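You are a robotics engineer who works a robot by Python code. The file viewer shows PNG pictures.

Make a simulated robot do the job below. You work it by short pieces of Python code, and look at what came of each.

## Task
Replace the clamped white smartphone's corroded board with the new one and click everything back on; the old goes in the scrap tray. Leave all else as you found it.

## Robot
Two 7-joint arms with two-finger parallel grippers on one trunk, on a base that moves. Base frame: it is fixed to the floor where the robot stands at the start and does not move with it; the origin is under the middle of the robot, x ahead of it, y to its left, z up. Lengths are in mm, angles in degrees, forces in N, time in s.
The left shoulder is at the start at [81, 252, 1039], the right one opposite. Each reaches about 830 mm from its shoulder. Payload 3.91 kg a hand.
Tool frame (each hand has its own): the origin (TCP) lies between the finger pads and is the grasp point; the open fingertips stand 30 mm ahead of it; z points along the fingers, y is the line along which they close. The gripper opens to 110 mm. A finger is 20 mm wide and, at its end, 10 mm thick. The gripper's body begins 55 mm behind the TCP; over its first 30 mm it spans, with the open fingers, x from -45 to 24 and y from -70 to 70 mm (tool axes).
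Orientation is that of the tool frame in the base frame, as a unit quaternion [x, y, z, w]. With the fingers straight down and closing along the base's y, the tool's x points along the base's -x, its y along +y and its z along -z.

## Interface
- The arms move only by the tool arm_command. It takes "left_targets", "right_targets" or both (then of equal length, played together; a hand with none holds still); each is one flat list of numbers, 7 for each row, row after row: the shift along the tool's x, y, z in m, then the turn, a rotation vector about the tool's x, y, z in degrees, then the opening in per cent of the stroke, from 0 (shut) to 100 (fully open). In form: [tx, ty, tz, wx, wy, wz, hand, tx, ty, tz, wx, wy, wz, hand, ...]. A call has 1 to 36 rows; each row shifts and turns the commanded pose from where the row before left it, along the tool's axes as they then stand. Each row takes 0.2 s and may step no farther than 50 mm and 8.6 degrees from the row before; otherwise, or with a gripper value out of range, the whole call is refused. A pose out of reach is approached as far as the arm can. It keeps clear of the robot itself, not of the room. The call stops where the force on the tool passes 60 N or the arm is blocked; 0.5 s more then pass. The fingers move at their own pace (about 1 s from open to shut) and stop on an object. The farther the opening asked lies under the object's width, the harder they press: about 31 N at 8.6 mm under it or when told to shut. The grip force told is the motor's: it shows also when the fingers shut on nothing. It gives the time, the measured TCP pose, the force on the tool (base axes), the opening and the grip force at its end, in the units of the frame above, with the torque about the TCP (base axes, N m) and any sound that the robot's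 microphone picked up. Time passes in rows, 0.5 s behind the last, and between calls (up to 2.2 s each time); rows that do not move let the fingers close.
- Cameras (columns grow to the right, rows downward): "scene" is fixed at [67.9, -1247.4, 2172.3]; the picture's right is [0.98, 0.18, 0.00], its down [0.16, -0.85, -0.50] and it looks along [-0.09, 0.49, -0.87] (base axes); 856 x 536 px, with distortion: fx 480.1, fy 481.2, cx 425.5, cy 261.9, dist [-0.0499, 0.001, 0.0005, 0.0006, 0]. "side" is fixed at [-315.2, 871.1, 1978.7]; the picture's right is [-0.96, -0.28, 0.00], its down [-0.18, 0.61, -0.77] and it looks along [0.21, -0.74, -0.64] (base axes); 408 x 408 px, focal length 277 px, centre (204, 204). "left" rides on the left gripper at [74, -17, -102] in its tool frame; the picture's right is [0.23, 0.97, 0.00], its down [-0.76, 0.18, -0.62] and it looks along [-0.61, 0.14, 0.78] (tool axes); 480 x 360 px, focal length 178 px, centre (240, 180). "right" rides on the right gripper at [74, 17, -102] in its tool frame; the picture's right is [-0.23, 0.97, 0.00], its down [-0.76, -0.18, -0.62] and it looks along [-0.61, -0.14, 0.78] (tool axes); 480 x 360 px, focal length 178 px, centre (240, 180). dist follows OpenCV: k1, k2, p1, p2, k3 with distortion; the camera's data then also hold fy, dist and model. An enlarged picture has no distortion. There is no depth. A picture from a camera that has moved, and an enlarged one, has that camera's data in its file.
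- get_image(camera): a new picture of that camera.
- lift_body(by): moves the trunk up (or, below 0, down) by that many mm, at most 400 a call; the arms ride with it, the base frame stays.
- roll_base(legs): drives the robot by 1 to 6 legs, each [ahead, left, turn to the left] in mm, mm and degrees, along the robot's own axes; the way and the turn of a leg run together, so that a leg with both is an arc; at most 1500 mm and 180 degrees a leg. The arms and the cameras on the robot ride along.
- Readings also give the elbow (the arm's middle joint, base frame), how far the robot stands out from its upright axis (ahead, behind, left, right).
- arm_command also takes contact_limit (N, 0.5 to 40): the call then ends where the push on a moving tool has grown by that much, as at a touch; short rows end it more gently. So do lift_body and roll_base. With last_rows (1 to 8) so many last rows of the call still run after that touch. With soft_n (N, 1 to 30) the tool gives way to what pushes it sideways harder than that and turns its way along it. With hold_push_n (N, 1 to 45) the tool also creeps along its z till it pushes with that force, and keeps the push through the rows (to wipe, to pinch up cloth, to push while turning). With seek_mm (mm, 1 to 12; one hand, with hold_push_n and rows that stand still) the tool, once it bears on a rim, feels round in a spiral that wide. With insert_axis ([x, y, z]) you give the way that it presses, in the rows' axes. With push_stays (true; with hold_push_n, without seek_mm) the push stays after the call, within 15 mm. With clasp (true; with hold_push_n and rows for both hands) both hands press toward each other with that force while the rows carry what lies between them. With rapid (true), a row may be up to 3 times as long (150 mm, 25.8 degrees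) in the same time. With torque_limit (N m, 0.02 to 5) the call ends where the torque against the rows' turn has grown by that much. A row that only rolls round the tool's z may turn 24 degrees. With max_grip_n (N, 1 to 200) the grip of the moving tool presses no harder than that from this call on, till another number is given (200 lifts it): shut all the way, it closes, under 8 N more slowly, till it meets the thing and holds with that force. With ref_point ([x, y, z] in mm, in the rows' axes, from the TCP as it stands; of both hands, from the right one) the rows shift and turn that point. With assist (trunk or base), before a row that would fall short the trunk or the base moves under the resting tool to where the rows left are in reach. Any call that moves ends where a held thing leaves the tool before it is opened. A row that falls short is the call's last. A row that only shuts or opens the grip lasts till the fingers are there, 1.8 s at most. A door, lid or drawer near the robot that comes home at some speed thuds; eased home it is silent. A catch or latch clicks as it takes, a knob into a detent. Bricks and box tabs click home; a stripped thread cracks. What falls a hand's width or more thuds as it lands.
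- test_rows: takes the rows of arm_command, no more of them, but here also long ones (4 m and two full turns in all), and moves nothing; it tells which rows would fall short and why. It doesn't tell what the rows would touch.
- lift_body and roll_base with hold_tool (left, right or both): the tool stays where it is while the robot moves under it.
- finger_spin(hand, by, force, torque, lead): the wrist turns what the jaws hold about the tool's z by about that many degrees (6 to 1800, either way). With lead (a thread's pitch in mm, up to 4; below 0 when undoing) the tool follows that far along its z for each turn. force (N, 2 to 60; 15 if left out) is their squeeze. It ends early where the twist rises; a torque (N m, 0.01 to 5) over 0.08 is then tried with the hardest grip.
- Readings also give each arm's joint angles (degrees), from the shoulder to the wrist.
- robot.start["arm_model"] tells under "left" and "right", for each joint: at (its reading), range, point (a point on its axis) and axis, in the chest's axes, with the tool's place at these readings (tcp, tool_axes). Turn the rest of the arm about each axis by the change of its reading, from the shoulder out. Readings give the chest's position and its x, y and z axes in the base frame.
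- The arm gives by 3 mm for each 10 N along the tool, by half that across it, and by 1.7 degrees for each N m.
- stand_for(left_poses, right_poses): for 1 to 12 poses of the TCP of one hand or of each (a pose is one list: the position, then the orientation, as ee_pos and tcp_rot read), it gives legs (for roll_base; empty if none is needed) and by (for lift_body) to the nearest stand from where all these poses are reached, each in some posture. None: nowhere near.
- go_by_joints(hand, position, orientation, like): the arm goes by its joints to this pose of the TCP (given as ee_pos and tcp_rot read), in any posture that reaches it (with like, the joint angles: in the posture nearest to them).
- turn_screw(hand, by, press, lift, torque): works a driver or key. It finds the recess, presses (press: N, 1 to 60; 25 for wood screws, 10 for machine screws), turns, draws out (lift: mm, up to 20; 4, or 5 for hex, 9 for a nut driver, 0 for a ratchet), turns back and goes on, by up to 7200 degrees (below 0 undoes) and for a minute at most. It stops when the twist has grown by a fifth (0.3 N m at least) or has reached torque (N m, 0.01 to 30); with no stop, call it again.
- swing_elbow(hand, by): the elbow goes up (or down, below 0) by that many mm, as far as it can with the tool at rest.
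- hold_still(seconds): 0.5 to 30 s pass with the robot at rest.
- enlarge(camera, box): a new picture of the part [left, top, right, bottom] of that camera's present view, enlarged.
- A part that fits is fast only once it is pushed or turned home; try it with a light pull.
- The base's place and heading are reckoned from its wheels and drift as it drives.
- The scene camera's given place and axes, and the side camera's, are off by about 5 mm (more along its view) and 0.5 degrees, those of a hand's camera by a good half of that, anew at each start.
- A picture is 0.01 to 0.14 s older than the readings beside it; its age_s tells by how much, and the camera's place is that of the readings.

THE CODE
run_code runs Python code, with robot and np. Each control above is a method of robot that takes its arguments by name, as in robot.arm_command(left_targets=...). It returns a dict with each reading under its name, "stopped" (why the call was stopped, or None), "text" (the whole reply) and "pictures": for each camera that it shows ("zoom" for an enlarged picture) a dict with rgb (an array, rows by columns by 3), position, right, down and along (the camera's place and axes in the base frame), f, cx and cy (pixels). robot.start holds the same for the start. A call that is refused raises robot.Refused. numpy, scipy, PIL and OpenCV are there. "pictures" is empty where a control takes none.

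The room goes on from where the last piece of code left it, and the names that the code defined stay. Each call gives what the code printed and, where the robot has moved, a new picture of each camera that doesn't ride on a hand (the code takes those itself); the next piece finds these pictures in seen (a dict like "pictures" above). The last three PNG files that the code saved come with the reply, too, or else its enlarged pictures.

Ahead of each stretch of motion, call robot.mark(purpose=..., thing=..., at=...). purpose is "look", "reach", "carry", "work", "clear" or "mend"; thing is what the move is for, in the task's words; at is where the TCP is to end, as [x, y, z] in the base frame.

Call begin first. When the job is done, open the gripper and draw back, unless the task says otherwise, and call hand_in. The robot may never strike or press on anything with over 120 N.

Request:
begin()

```text
The code runs in /workdir/runs/start0.
t: 0.0
left_ee_pos: [420.9, 407.9, 1014.1]
left_tcp_rot: [0.0, 1.0, 0.0, 0.001]
left_wrist_force: [-0.3, 1.0, -0.3]
left_ft_torque: [0.02, 0.02, -0.01]
left_width: 110.1
left_grip_force: 0.2
left_joint angles: [19.2, 115.6, 28.1, 111.8, 117.4, -91.3, 31.6]
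left_elbow: [144.6, 548.6, 1182.6]
right_ee_pos: [364.6, -339.5, 1047.9]
right_tcp_rot: [0.0, 1.0, -0.001, 0.0]
right_wrist_force: [0.5, 0.0, 0.4]
right_ft_torque: [0.04, 0.0, -0.03]
right_width: 110.0
right_grip_force: 0.0
right_joint angles: [29.5, 121.4, 27.9, 123.3, 128.1, -89.6, 42.3]
right_elbow: [121.1, -529.5, 1219.9]
trunk travel left (down, up): [-300.0, 214.0]
robot x, y, heading: [-0.9, -5.0, -0.2]
stands out: [471.0, 316.0, 625.0, 610.0]
chest position: [63.5, 0.4, 1050.1]
chest axes: [[0.8328, 0.0, -0.5536], [0.0, 1.0, 0.0], [0.5536, 0.0, 0.8328]]
at 0 s; pictures: scene, side
```

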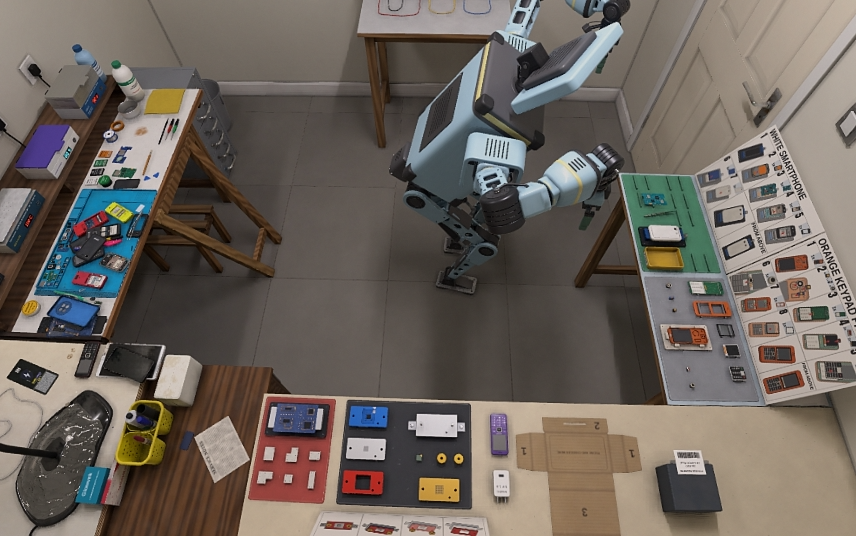

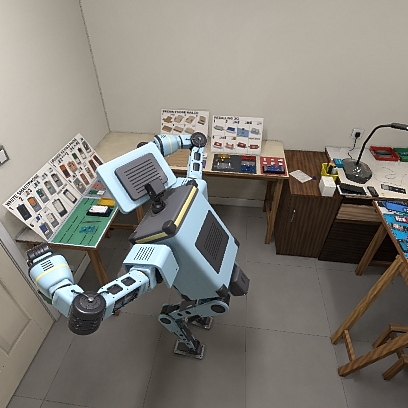

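```python
from PIL import Image
import json
def save(p,name):
    Image.fromarray(np.asarray(p['rgb']).astype(np.uint8)).save(name)
r=robot.enlarge(camera='scene',box=[615,160,745,290]); save(r['pictures']['zoom'],'a.png'); print(r['text'])
r=robot.enlarge(camera='scene',box=[690,120,830,280]); save(r['pictures']['zoom'],'b.png')
r=robot.enlarge(camera='side',box=[0,125,130,255]); save(r['pictures']['zoom'],'c.png')
print({k:(v if k!='pictures' else list(v)) for k,v in robot.start.items()})
```

```text
4.04 times; it has an f, cx and cy of its own
{'stopped': None, 'text': 't: 0.0\nleft_ee_pos: [420.9, 407.9, 1014.1]\nleft_tcp_rot: [0.0, 1.0, 0.0, 0.001]\nleft_wrist_force: [-0.3, 1.0, -0.3]\nleft_ft_torque: [0.02, 0.02, -0.01]\nleft_width: 110.1\nleft_grip_force: 0.2\nleft_joint angles: [19.2, 115.6, 28.1, 111.8, 117.4, -91.3, 31.6]\nleft_elbow: [144.6, 548.6, 1182.6]\nright_ee_pos: [364.6, -339.5, 1047.9]\nright_tcp_rot: [0.0, 1.0, -0.001, 0.0]\nright_wrist_force: [0.5, 0.0, 0.4]\nright_ft_torque: [0.04, 0.0, -0.03]\nright_width: 110.0\nright_grip_force: 0.0\nright_joint angles: [29.5, 121.4, 27.9, 123.3, 128.1, -89.6, 42.3]\nright_elbow: [121.1, -529.5, 1219.9]\ntrunk travel left (down, up): [-300.0, 214.0]\nrobot x, y, heading: [-0.9, -5.0, -0.2]\nstands out: [471.0, 316.0, 625.0, 610.0]\nchest position: [63.5, 0.4, 1050.1]\nchest axes: [[0.8328, 0.0, -0.5536], [0.0, 1.0, 0.0], [0.5536, 0.0, 0.8328]]', 't': 0.0, 'left_ee_pos': [420.9, 407.9, 1014.1], 'left_tcp_rot': [0.0, 1.0, 0.0, 0.001], 'left_wrist_force': [-0.3, 1.0, -0.3], 'left_ft_torque': [0.02, 0.02, -0.01], 'left_width': 110.1, 'left_grip_force': 0.2, 'left_joint angles': [19.2, 115.6, 28.1, 111.8, 117.4, -91.3, 31.6], 'left_elbow': [144.6, 548.6, 1182.6], 'right_ee_pos': [364.6, -339.5, 1047.9], 'right_tcp_rot':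 [0.0, 1.0, -0.001, 0.0], 'right_wrist_force': [0.5, 0.0, 0.4], 'right_ft_torque': [0.04, 0.0, -0.03], 'right_width': 110.0, 'right_grip_force': 0.0, 'right_joint angles': [29.5, 121.4, 27.9, 123.3, 128.1, -89.6, 42.3], 'right_elbow': [121.1, -529.5, 1219.9], 'trunk travel left (down, up)': [-300.0, 214.0], 'robot x, y, heading': [-0.9, -5.0, -0.2], 'stands out': [471.0, 316.0, 625.0, 610.0], 'chest position': [63.5, 0.4, 1050.1], 'chest axes': [[0.8328, 0.0, -0.5536], [0.0, 1.0, 0.0], [0.5536, 0.0, 0.8328]], 'pictures': ['scene', 'right', 'left', 'side'], 'arm_model': {'left': {'at': [19.21, 115.6, 28.07, 111.82, 117.37, -91.28, 31.6], 'range': [[-66.0, 170.0], [-23.0, 147.0], [-147.0, 147.0], [2.0, 144.0], [-164.0, 164.0], [-115.0, 115.0], [-172.0, 172.0]], 'point': [[20.0, 182.0, 0.0], [20.0, 252.0, 0.0], [5.8, 342.0, 40.7], [-6.5, 546.0, 156.5], [65.8, 517.4, 223.7], [211.3, 407.9, 326.1], [241.8, 407.9, 280.3]], 'axis': [[0.0, -1.0, 0.0], [0.9443, 0.0, 0.329], [0.1421, -0.9019, -0.408], [0.7062, 0.3812, -0.5966], [-0.6967, 0.5239, -0.49], [-0.4364, -0.8517, -0.2901], [-0.5537, 0.0, 0.8327]], 'slides': [False, False, False, False, False, False, False], 'tcp': [316.5, 407.9, 167.9], 'tool_axes': [[-0.8327, 0.0, -0.5537], [0.0, 1.0, 0.0], [0.5537, 0.0, -0.8327]]}, 'right': {'at': [29.46, 121.35, 27.91, 123.34, 128.11, -89.65, 42.26], 'range': [[-66.0, 170.0], [-23.0, 147.0], [-147.0, 147.0], [2.0, 144.0], [-164.0, 164.0], [-115.0, 115.0], [-172.0, 172.0]], 'point': [[20.0, -182.0, 0.0], [20.0, -252.0, 0.0], [-5.5, -337.3, 45.2], [-48.0, -528.9, 174.2], [15.9, -480.2, 238.3], [145.2, -339.6, 322.9], [175.7, -339.6, 277.1]], 'axis': [[0.0, -1.0, 0.0], [-0.8707, 0.0, -0.4919], [-0.2559, -0.854, 0.453], [-0.7788, 0.4598, 0.4268], [0.6192, 0.6728, 0.405], [0.56, -0.7398, 0.3729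], [0.5543, 0.0001, -0.8323]], 'slides': [False, False, False, False, False, False, False], 'tcp': [250.6, -339.6, 164.8], 'tool_axes': [[-0.8323, -0.0004, -0.5543], [-0.0004, 1.0, -0.0001], [0.5543, 0.0001, -0.8323]]}}}
at 0 s; pictures: a.png, b.png, c.png
```

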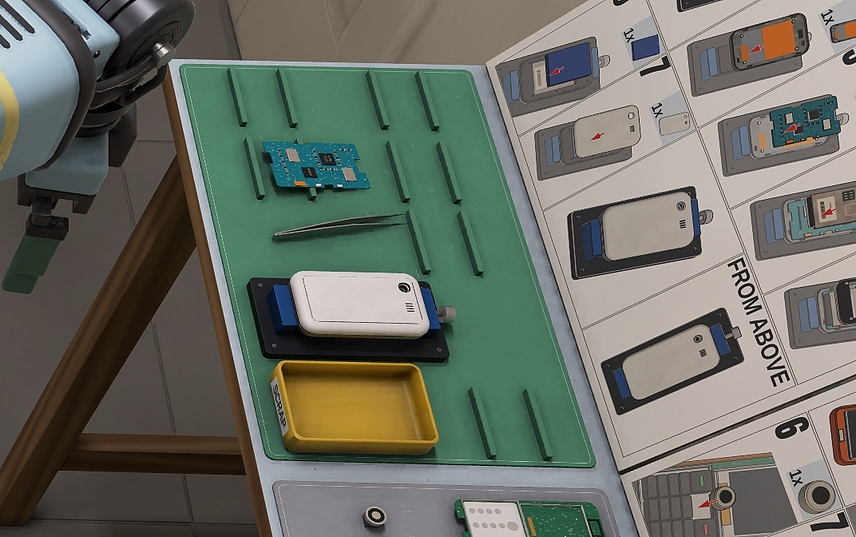

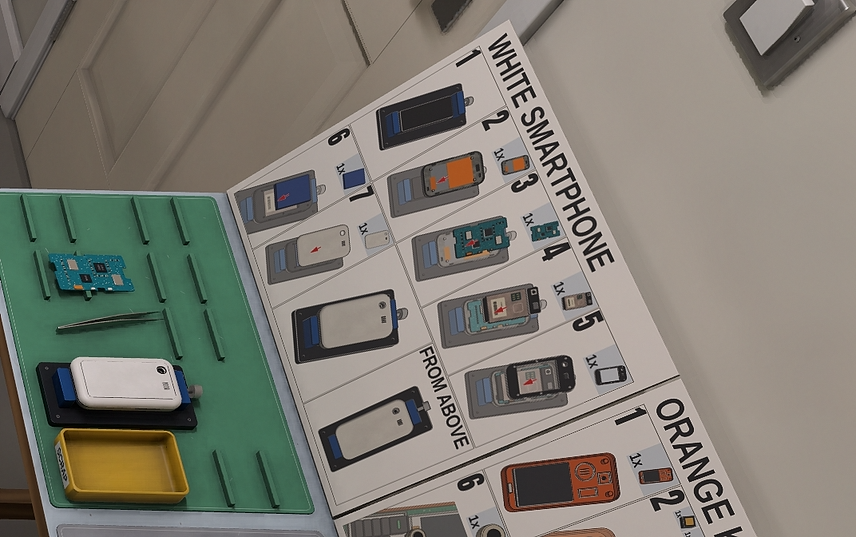

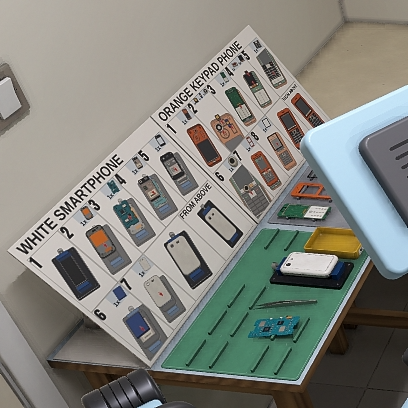

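```python
def zoom(cam,box,name=None,rot=0):
    r=robot.enlarge(camera=cam,box=box); p=r['pictures']['zoom']
    if name:
        im=Image.fromarray(np.asarray(p['rgb']).astype(np.uint8))
        if rot: im=im.rotate(rot,expand=True)
        im.save(name)
    return p
zoom('scene',[725,135,805,190],'a.png')
zoom('scene',[735,180,815,255],'b.png')
zoom('scene',[690,155,770,215],'c.png')
```

```text
at 0 s; pictures: a.png, b.png, c.png
```

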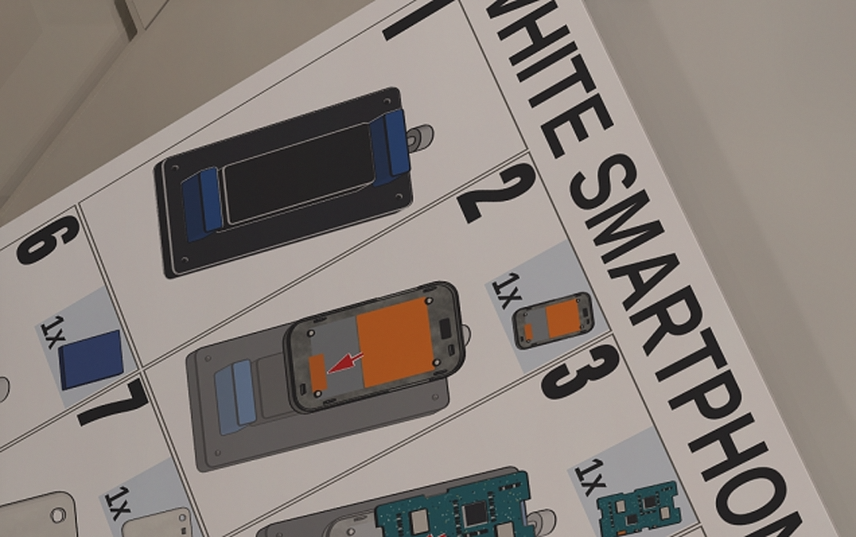

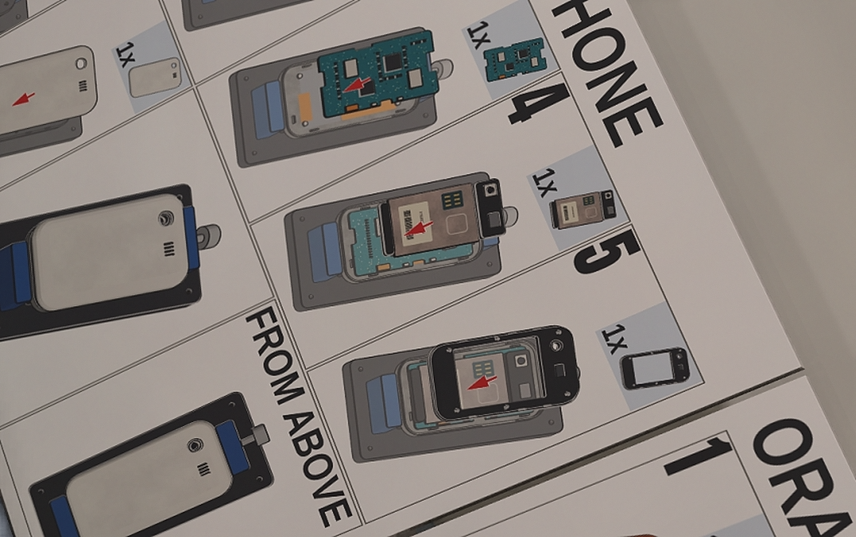

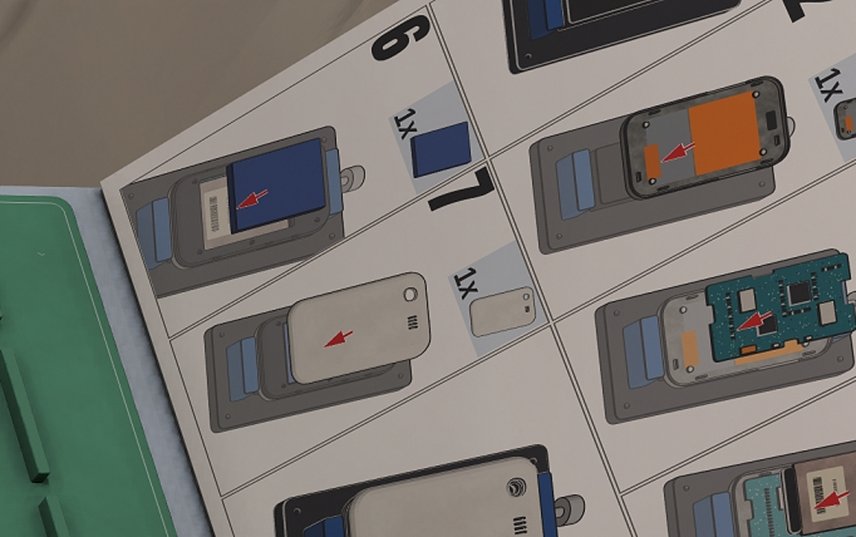

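```python
zs1=zoom('scene',[625,205,705,275],'a.png')
zs2=zoom('scene',[620,170,700,225],'b.png')
a=robot.get_image(camera='right')['pictures']['right']; b=robot.get_image(camera='left')['pictures']['left']
Image.fromarray(np.hstack([b['rgb'],a['rgb']]).astype(np.uint8)).resize((1920,720),Image.LANCZOS).save('c.png')
print({k:v for k,v in zs1.items() if k!='rgb'}, zs1['rgb'].shape)
print({k:v for k,v in a.items() if k!='rgb'})
print({k:v for k,v in robot.start['pictures']['scene'].items() if k!='rgb'})
```

```text
{'position': array([   67.9, -1247.4,  2172.3]), 'right': array([0.9829, 0.1844, 0.    ]), 'down': array([ 0.1601, -0.8533, -0.4962]), 'along': array([-0.0915,  0.4877, -0.8682]), 'f': 3622.9, 'cx': -1403.6, 'cy': 436.8, 'age_s': 0.041} (537, 856, 3)
{'position': array([ 288.6, -322.4, 1150.9]), 'right': array([ 2.284e-01,  9.735e-01, -4.000e-04]), 'down': array([ 0.761 , -0.1783,  0.6237]), 'along': array([ 0.6072, -0.1428, -0.7817]), 'f': 178.5, 'cx': 240.0, 'cy': 180.0, 'age_s': 0.042}
{'position': array([   67.9, -1247.4,  2172.3]), 'right': array([0.9829, 0.1844, 0.    ]), 'down': array([ 0.1601, -0.8533, -0.4962]), 'along': array([-0.0915,  0.4877, -0.8682]), 'f': 480.1, 'cx': 425.5, 'cy': 261.9, 'fy': 481.2, 'dist': array([-0.0499,  0.001 ,  0.0005,  0.0006,  0.    ]), 'model': 'radial', 'age_s': 0.041}
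at 0 s; pictures: a.png, b.png, c.png
```

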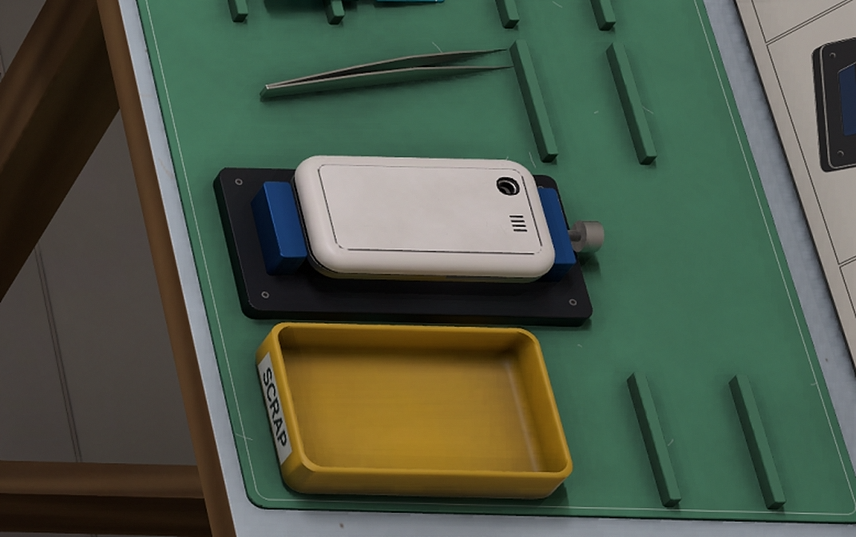

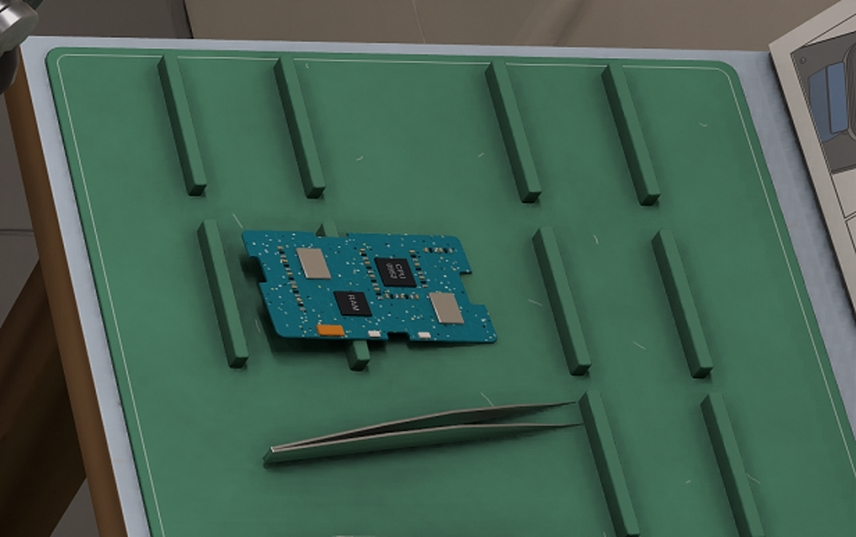

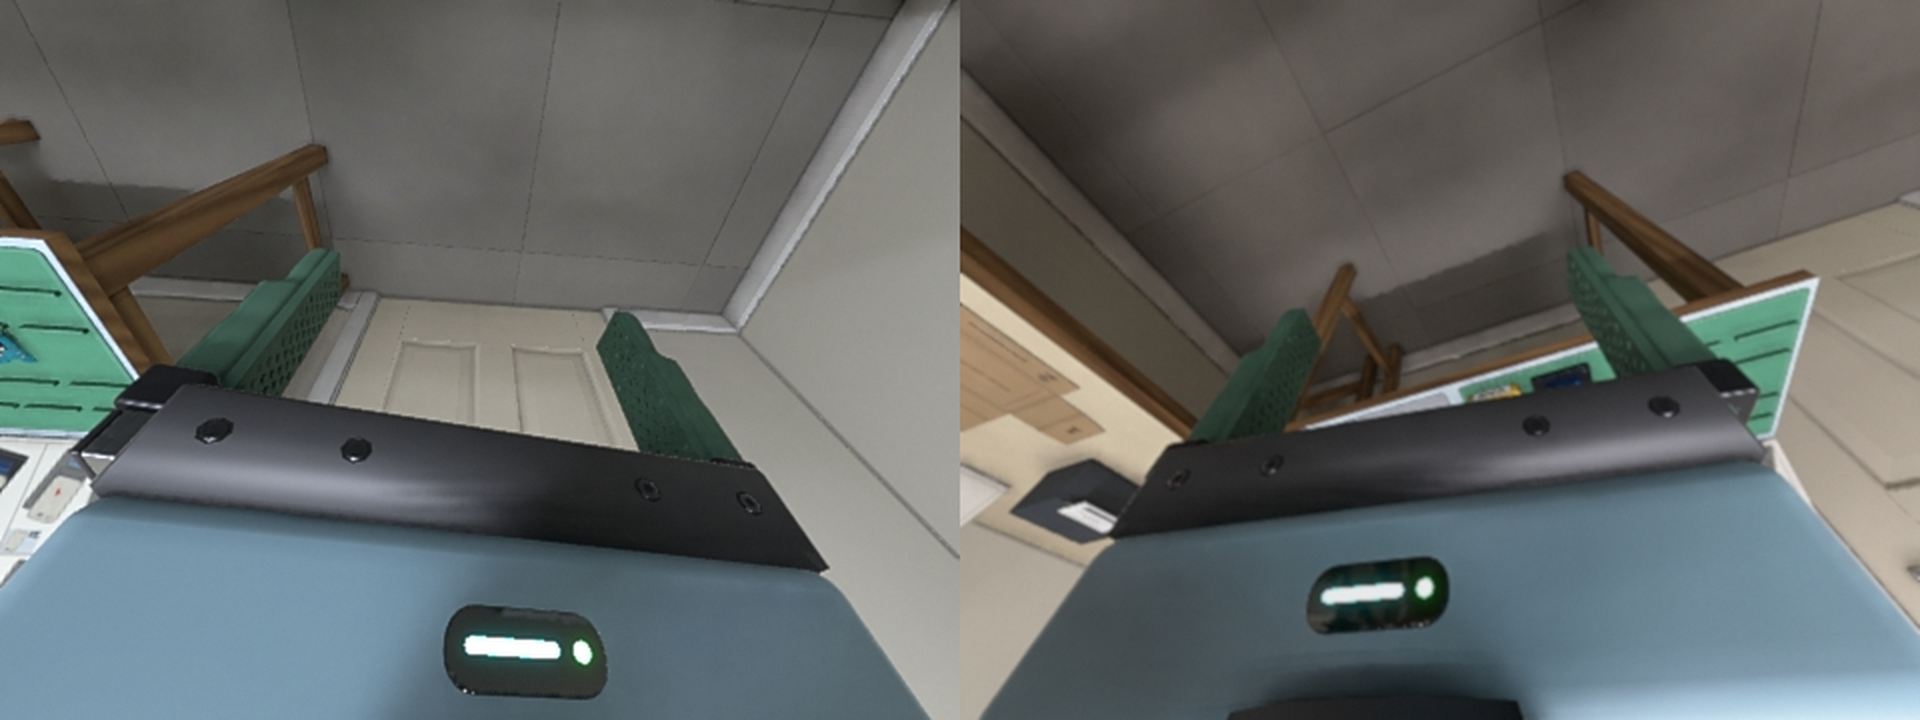

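```python
import cv2
from scipy.spatial.transform import Rotation as Rot
def ray(p,u,v):
    d=p['along']+p['right']*(u-p['cx'])/p['f']+p['down']*(v-p['cy'])/p['f']
    return np.array(p['position'],float),d/np.linalg.norm(d)
def proj(p,X):
    X=np.asarray(X,float)-p['position']
    z=X@p['along']
    return np.stack([p['cx']+p['f']*(X@p['right'])/z,p['cy']+p['f']*(X@p['down'])/z],-1)
def onz(p,u,v,z):
    o,d=ray(p,u,v); return o+d*(z-o[2])/d[2]
def tri(*obs):
    A=np.zeros((3,3));b=np.zeros(3);rs=[]
    for p,u,v in obs:
        o,d=ray(p,u,v);M=np.eye(3)-np.outer(d,d);A+=M;b+=M@o;rs.append((o,M))
    X=np.linalg.solve(A,b)
    return X,[round(float(np.linalg.norm(M@(X-o))),2) for o,M in rs]
np.set_printoptions(precision=2,suppress=True,linewidth=160)
zd1=zoom('side',[50,185,118,253]); Image.fromarray(zd1['rgb'].astype(np.uint8)).resize((1224,1224),Image.BICUBIC).save('a.png')
print(zd1['rgb'].shape)
zs3=zoom('scene',[615,165,735,280],'b.png')
zd2=zoom('side',[70,195,120,225]); Image.fromarray(zd2['rgb'].astype(np.uint8)).resize((1224,1224),Image.BICUBIC).save('c.png')
```

```text
(408, 408, 3)
at 0 s; pictures: a.png, b.png, c.png
```

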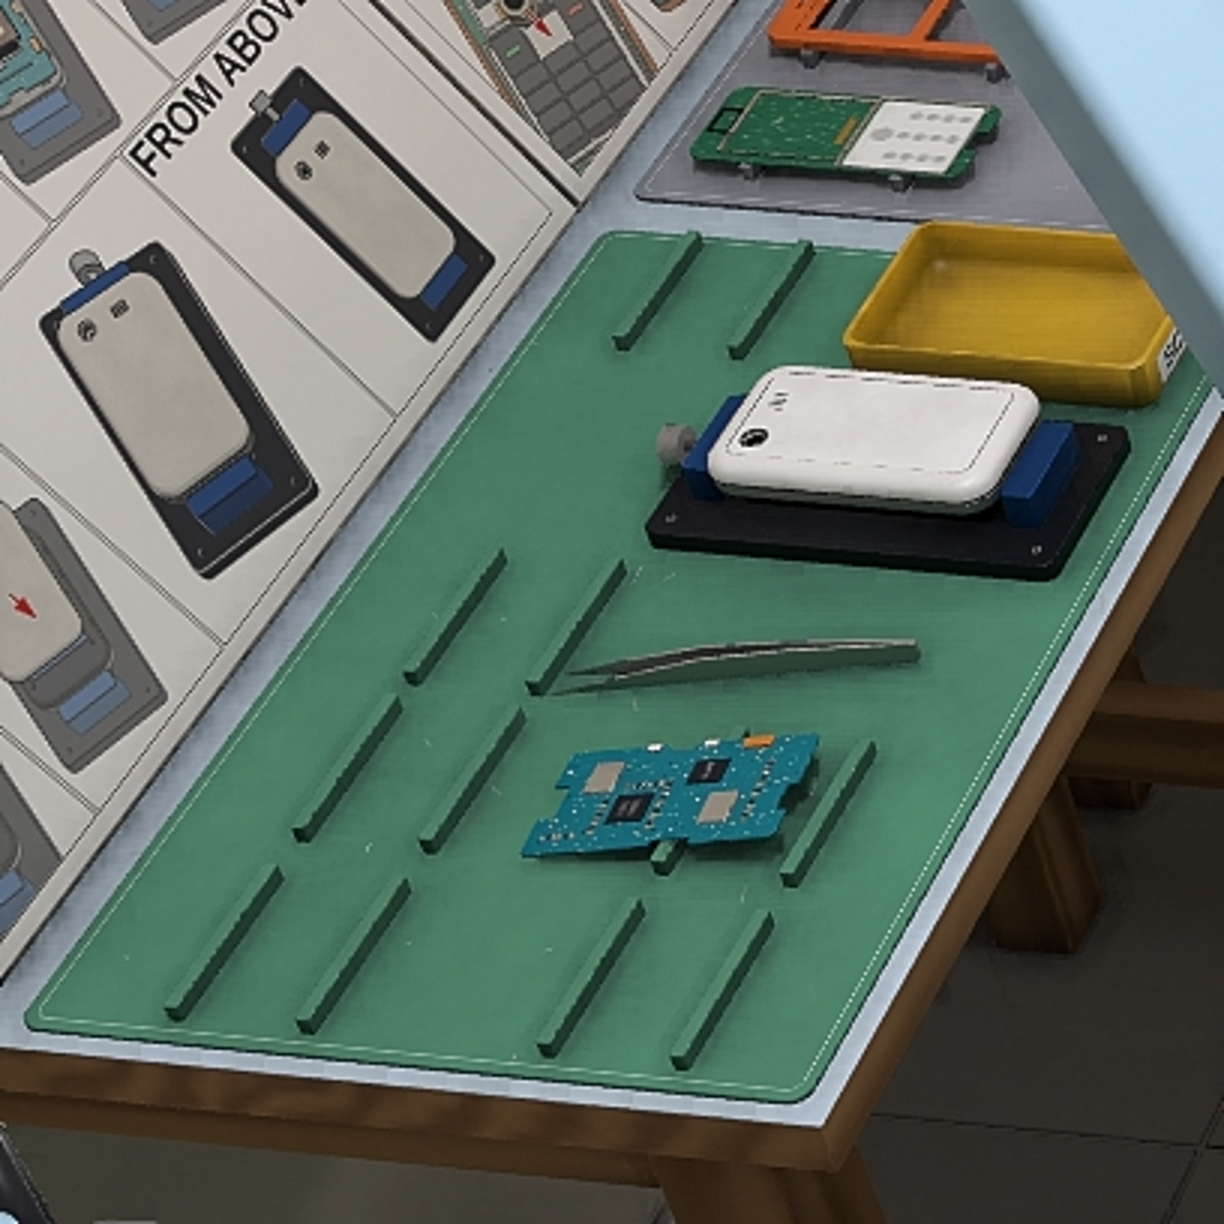

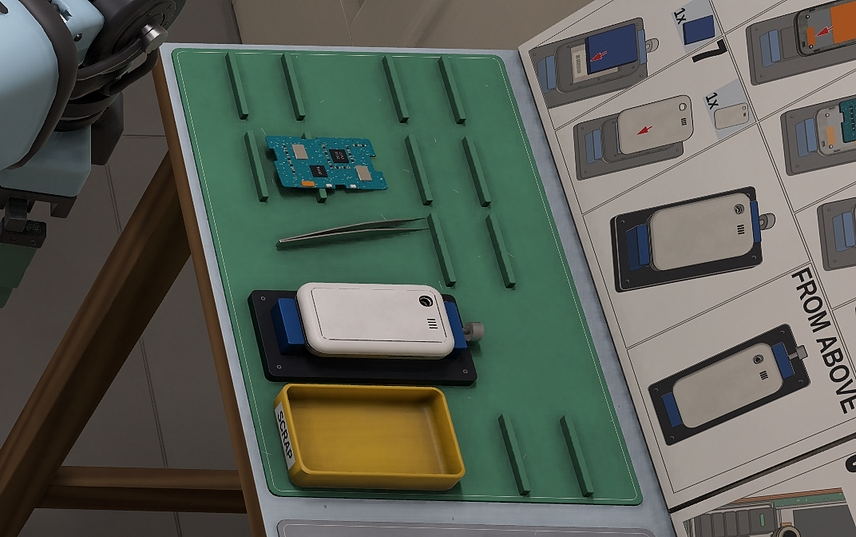

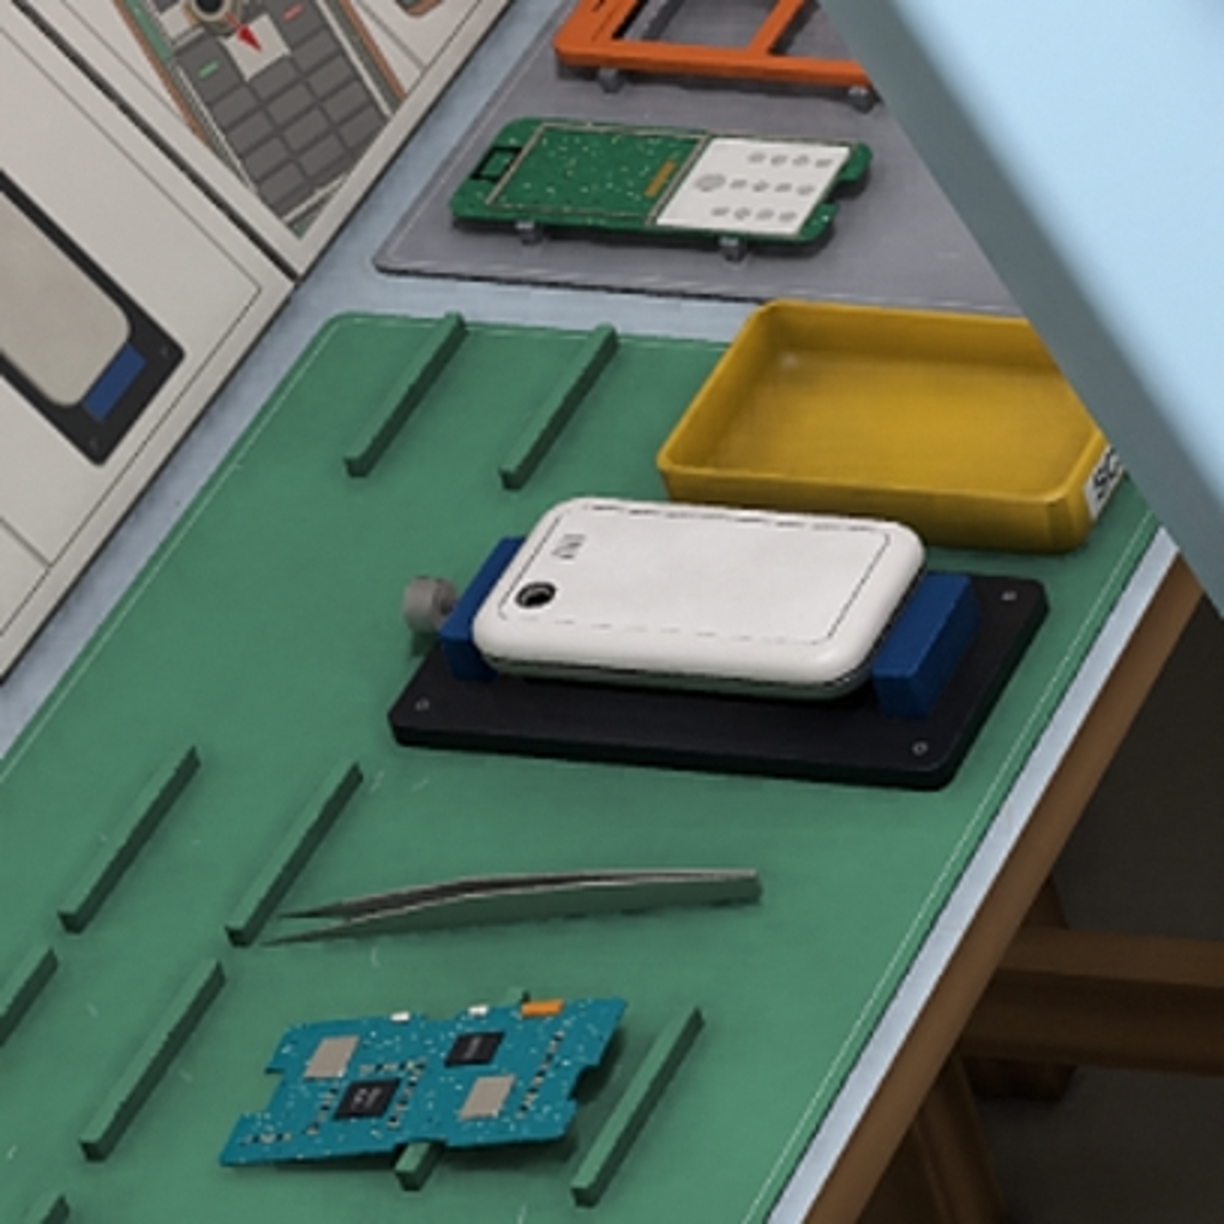

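```python
def s3(u,v): return (u+0.5)/3-0.5,(v+0.5)/3-0.5
pts={
'screw near-left':((zs1,238.5,182),(zd2,*s3(920,747))),
'screw near-right':((zs1,265,295),(zd2,*s3(1008,596))),
'lens':((zs1,508,186),(zd2,*s3(534,595))),
'speaker':((zs1,518,223),(zd2,*s3(567,546))),
'cpu':((zs2,395,272),(zd2,*s3(367,1099))),
'ram':((zs2,353,304),(zd2,*s3(475,1049))),
'can1':((zs2,313,263),(zd2,*s3(487,1097))),
'can2':((zs2,446,308),(zd2,*s3(331,1057))),
'bcornerFL':((zs2,458,237),(zd2,*s3(221,1162))),
'bcornerNR':((zs2,277,335),(zd2,*s3(626,999))),
'tabletopcorner':((zs2,20,37),(zd1,*s3(822,1128))),
'rail1 L end':((zs2,167,56),(zd1,*s3(681,1056))),
'rail1 R end':((zs2,198,183),(zd1,*s3(768,914))),
'rail4 L end':((zs2,610,65),(zd1,*s3(174,1007))),
'rail4 R end':((zs2,650,193),(zd1,*s3(277,868))),
'rail5b R end':((zs1,775,500),(zd1,*s3(695,233))),
'rail5a L end':((zs1,636,375),(zd1,*s3(737,347))),
}
for k,o in pts.items(): print(k,*tri(*o))
```

```text
screw near-left [ 632.49 -210.56  805.4 ] [2.26, 2.26]
screw near-right [ 642.03 -270.08  805.37] [2.4, 2.4]
lens [ 739.15 -210.52  831.66] [2.17, 2.17]
speaker [ 742.05 -229.97  831.78] [2.22, 2.22]
cpu [696.17 -61.42 802.82] [1.66, 1.66]
ram [678.81 -81.83 805.42] [1.63, 1.63]
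can1 [664.42 -66.57 807.33] [1.82, 1.82]
can2 [715.05 -73.23 800.74] [1.79, 1.79]
bcornerFL [721.94 -36.5  798.27] [1.16, 1.16]
bcornerNR [ 649.45 -104.45  809.11] [2.15, 2.15]
tabletopcorner [562.81  36.76 793.34] [1.22, 1.22]
rail1 L end [615.45  29.38 802.42] [1.56, 1.56]
rail1 R end [624.81 -32.11 802.68] [1.3, 1.3]
rail4 L end [782.95  56.39 802.47] [1.63, 1.63]
rail4 R end [792.31  -5.5  802.52] [0.97, 0.97]
rail5b R end [ 854.79 -334.87  803.66] [2.5, 2.5]
rail5a L end [ 801.31 -280.94  803.01] [1.98, 1.98]
at 0 s; pictures: none, as the robot has not moved
```

```python
from PIL import ImageDraw
def ortho(p,c,ang,z,ur,vr,s=4,grid=10,n=None):
    # picture: up = +u (away from robot), left = +v
    a=np.radians(ang);U=np.array([np.cos(a),np.sin(a),0]);V=np.array([-np.sin(a),np.cos(a),0])
    us=np.arange(ur[1],ur[0],-1/s);vs=np.arange(vr[1],vr[0],-1/s)
    X=np.array([c[0],c[1],z])+us[:,None,None]*U+vs[None,:,None]*V
    uv=proj(p,X).astype(np.float32)
    im=cv2.remap(np.asarray(p['rgb']).astype(np.uint8),uv[...,0],uv[...,1],cv2.INTER_CUBIC)
    im=Image.fromarray(im)
    if grid:
        d=ImageDraw.Draw(im,'RGBA')
        for g in np.arange(np.ceil(ur[0]/grid)*grid,ur[1],grid):
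            y=(ur[1]-g)*s; d.line([(0,y),(im.width,y)],fill=(255,255,0,70 if g else 160)); d.text((2,y),'%g'%g,fill=(255,255,255,255))
        for g in np.arange(np.ceil(vr[0]/grid)*grid,vr[1],grid):
            x=(vr[1]-g)*s; d.line([(x,0),(x,im.height)],fill=(255,255,0,70 if g else 160)); d.text((x+2,2),'%g'%g,fill=(255,255,255,255))
    return im
ortho(zs3,(700,-229),9.0,802.5,(-120,200),(-140,300),s=3,grid=20).save('a.png')
ortho(zs1,(700,-229),9.0,828,(-90,90),(-60,60),s=6,grid=10).save('b.png')
def Rdown(yaw,pitch=0):
    return (Rot.from_euler('z',yaw,degrees=True)*Rot.from_euler('y',pitch,degrees=True)*Rot.from_quat([0,1,0,0]))
q=Rdown(9).as_quat().tolist()
poses=[[700,-229,850]+q,[700,-229,930]+q,[830,-305,835]+q,[785,-100,835]+q,[775,-40,835]+q,[770,20,900]+q,[640,0,835]+q,[700,-325,830]+q,[690,-70,830]+q]
print(robot.stand_for(right_poses=poses))
sc=robot.start['pictures']['scene']
for nm,u,v,z in [('backtable R corner',490,35,750),('door base',630,150,0),('wall base',620,95,0),('foot',470,290,0),('foot',440,280,0),('trestle foot',578,285,0),('south table',640,405,780)]:
    print(nm,onz(sc,u,v,z))
```

```text
{'stopped': None, 'text': 'legs: [[225.0, 75.0, 0.0]]\nby: 0.0', 'legs': [[225.0, 75.0, 0.0]], 'by': 0.0, 'pictures': {}}
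backtable R corner [-10.91 807.98 750.  ]
door base [904.59 961.22   0.  ]
wall base [ 851.76 1434.92    0.  ]
foot [  89.63 -146.17    0.  ]
foot [ -68.72 -118.03    0.  ]
trestle foot [624.11 -17.14   0.  ]
south table [ 609.64 -814.75  780.  ]
at 0 s; pictures: scene, side, a.png, b.png
```

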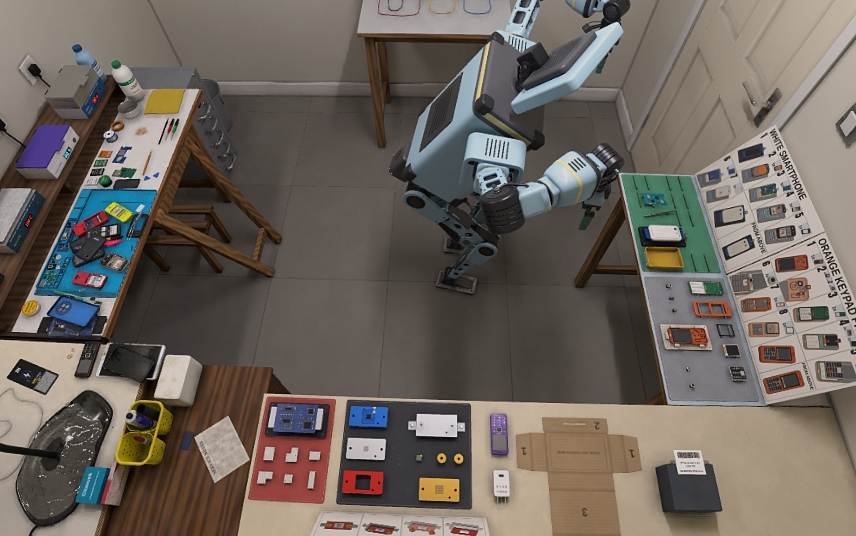

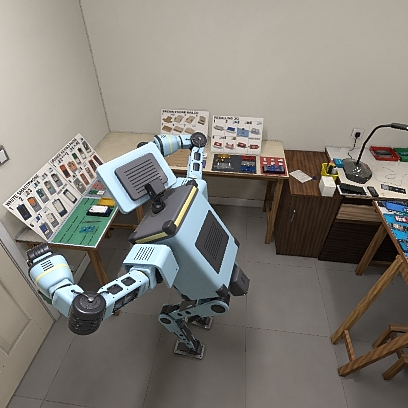

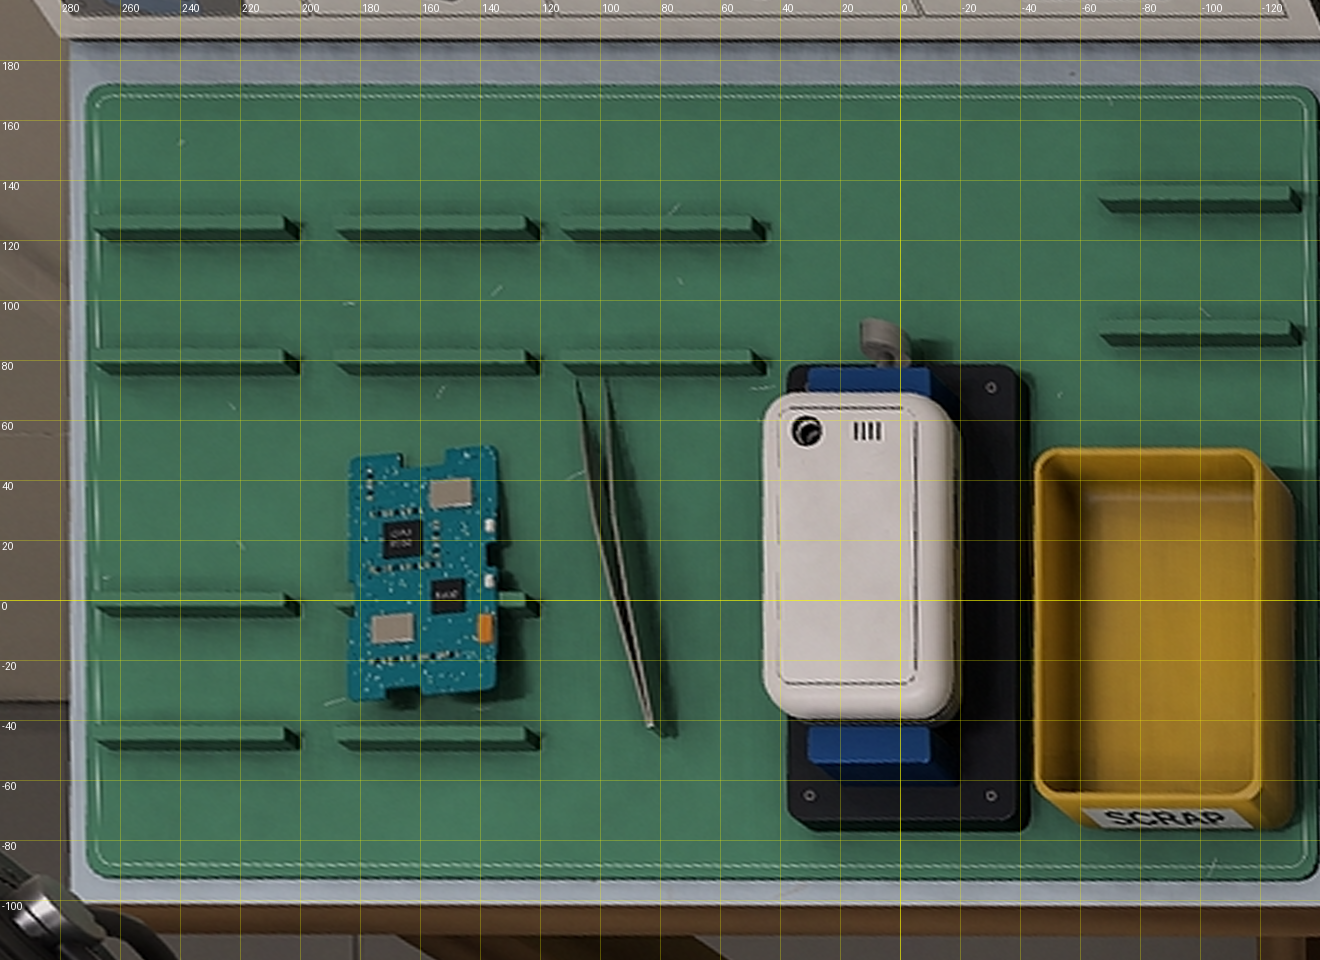

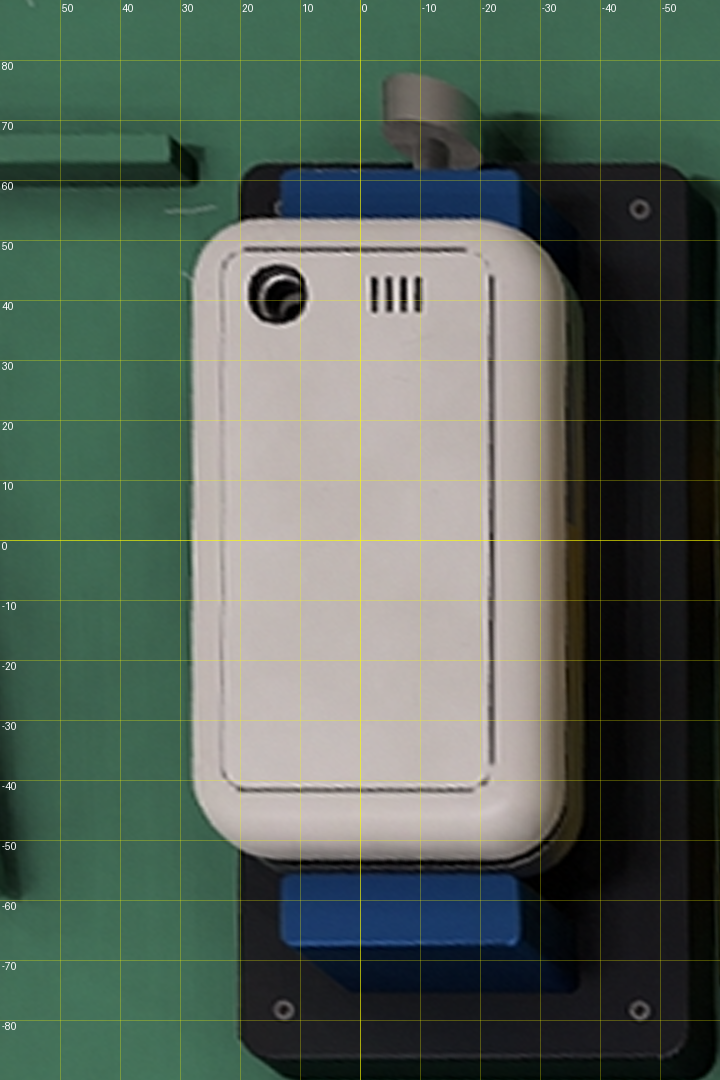

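```python
robot.mark(purpose='reach',thing='back cover of the white smartphone',at=[703,-229,858])
r=robot.roll_base(legs=[[225,75,0]])
print(r['text'])
last=r
P0=robot.get_image(camera='right')['pictures']['right']
Image.fromarray(P0['rgb'].astype(np.uint8)).resize((1440,1080),Image.BICUBIC).save('a.png')
```

```text
t: 2.1
left_ee_pos: [645.7, 483.3, 1014.8]
left_tcp_rot: [0.0, 1.0, 0.0, 0.001]
left_wrist_force: [-0.3, -0.3, -0.5]
left_ft_torque: [-0.03, 0.06, 0.0]
left_width: 110.1
left_grip_force: 0.0
left_joint angles: [19.2, 115.6, 28.1, 111.8, 117.4, -91.3, 31.6]
left_elbow: [368.5, 620.3, 1185.4]
right_ee_pos: [588.8, -264.9, 1048.8]
right_tcp_rot: [0.0, 1.0, -0.001, 0.0]
right_wrist_force: [0.2, -0.7, -0.5]
right_ft_torque: [-0.01, 0.01, -0.01]
right_width: 110.0
right_grip_force: 0.1
right_joint angles: [29.5, 121.3, 27.9, 123.3, 128.1, -89.6, 42.3]
right_elbow: [342.1, -453.7, 1221.9]
trunk travel left (down, up): [-300.0, 214.0]
robot x, y, heading: [223.6, 72.4, -0.0]
stands out: [472.0, 315.0, 625.0, 610.0]
chest position: [287.5, 74.1, 1049.4]
chest axes: [[0.8325, -0.0001, -0.554], [0.0, 1.0, -0.0002], [0.554, 0.0001, 0.8325]]
at 2 s; pictures: scene, side, a.png
```

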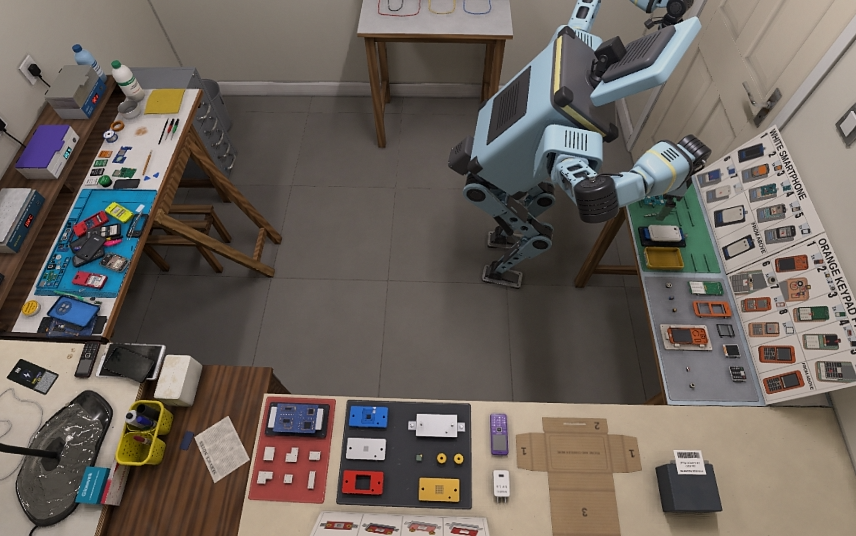

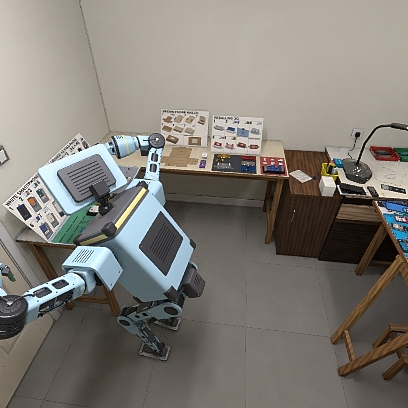

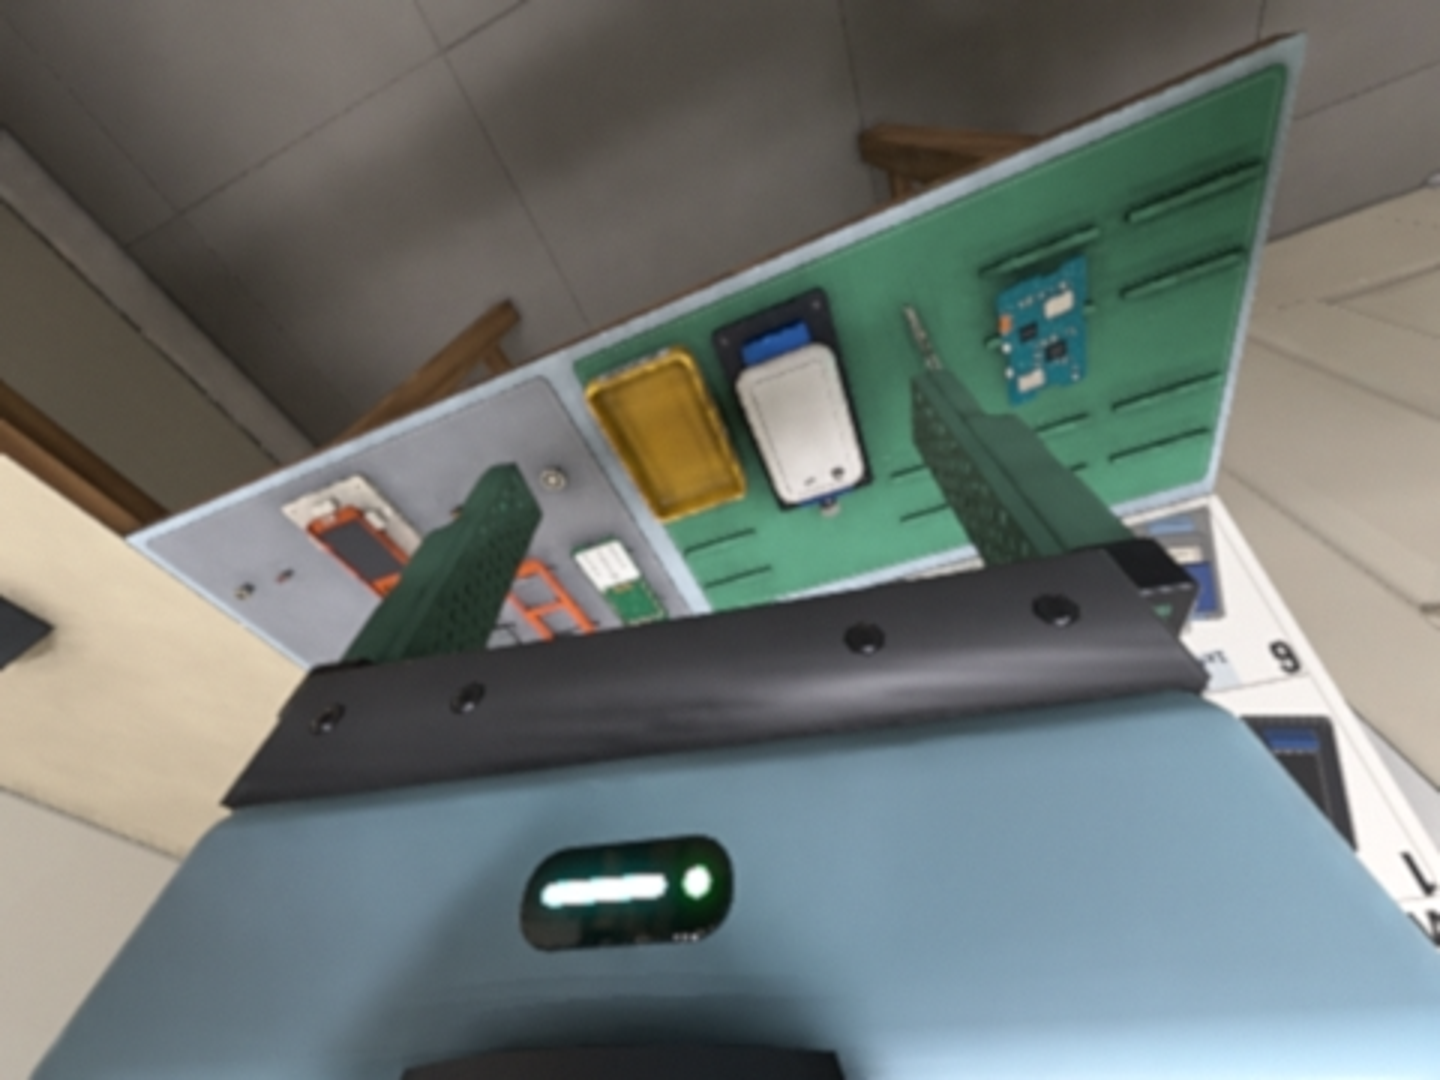

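```python
import time
def mosaic(cam,box,k=6):
    l,t,rr,b=box; tw,th=480//k,360//k
    nx=int(np.ceil((rr-l)/tw)); ny=int(np.ceil((b-t)/th))
    l=min(l,480-nx*tw); t=min(t,360-ny*th)
    big=np.zeros((ny*360,nx*480,3),np.uint8); first=None
    for j in range(ny):
        for i in range(nx):
            p=robot.enlarge(camera=cam,box=[l+i*tw,t+j*th,l+(i+1)*tw,t+(j+1)*th])['pictures']['zoom']
            if first is None: first=p
            else:
                assert abs(p['cx']+480*i-first['cx'])<0.7 and abs(p['cy']+360*j-first['cy'])<0.7,(p['cx'],p['cy'],first['cx'],first['cy'])
            big[j*360:(j+1)*360,i*480:(i+1)*480]=p['rgb']
    o=dict(first); o['rgb']=big
    o['tcp']=np.array(last[cam+'_ee_pos']); o['R']=Rot.from_quat(last[cam+'_tcp_rot']).as_matrix(); o['w']=last[cam+'_width']
    return o
t0=time.time()
M0=mosaic('right',[140,70,380,190])
print(time.time()-t0,{k:v for k,v in M0.items() if k!='rgb'})
save(M0,'a.png')
print(M0['R'].T@(M0['position']-M0['tcp']),M0['R'].T@M0['right'],M0['R'].T@M0['down'],M0['R'].T@M0['along'])
```

```text
3.106776714324951 {'position': array([ 513.2, -248.2, 1149.7]), 'right': array([0.23, 0.97, 0.  ]), 'down': array([ 0.76, -0.18,  0.62]), 'along': array([ 0.61, -0.14, -0.78]), 'f': 1071.1, 'cx': 600.0, 'cy': 660.0, 'age_s': 0.045, 'tcp': array([ 588.8, -264.9, 1048.8]), 'R': array([[-1.,  0.,  0.],
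       [ 0.,  1., -0.],
       [-0., -0., -1.]]), 'w': 110.0}
[  75.6    16.5  -100.93] [-0.23  0.97 -0.  ] [-0.76 -0.18 -0.62] [-0.61 -0.14  0.78]
at 2 s; pictures: a.png
```

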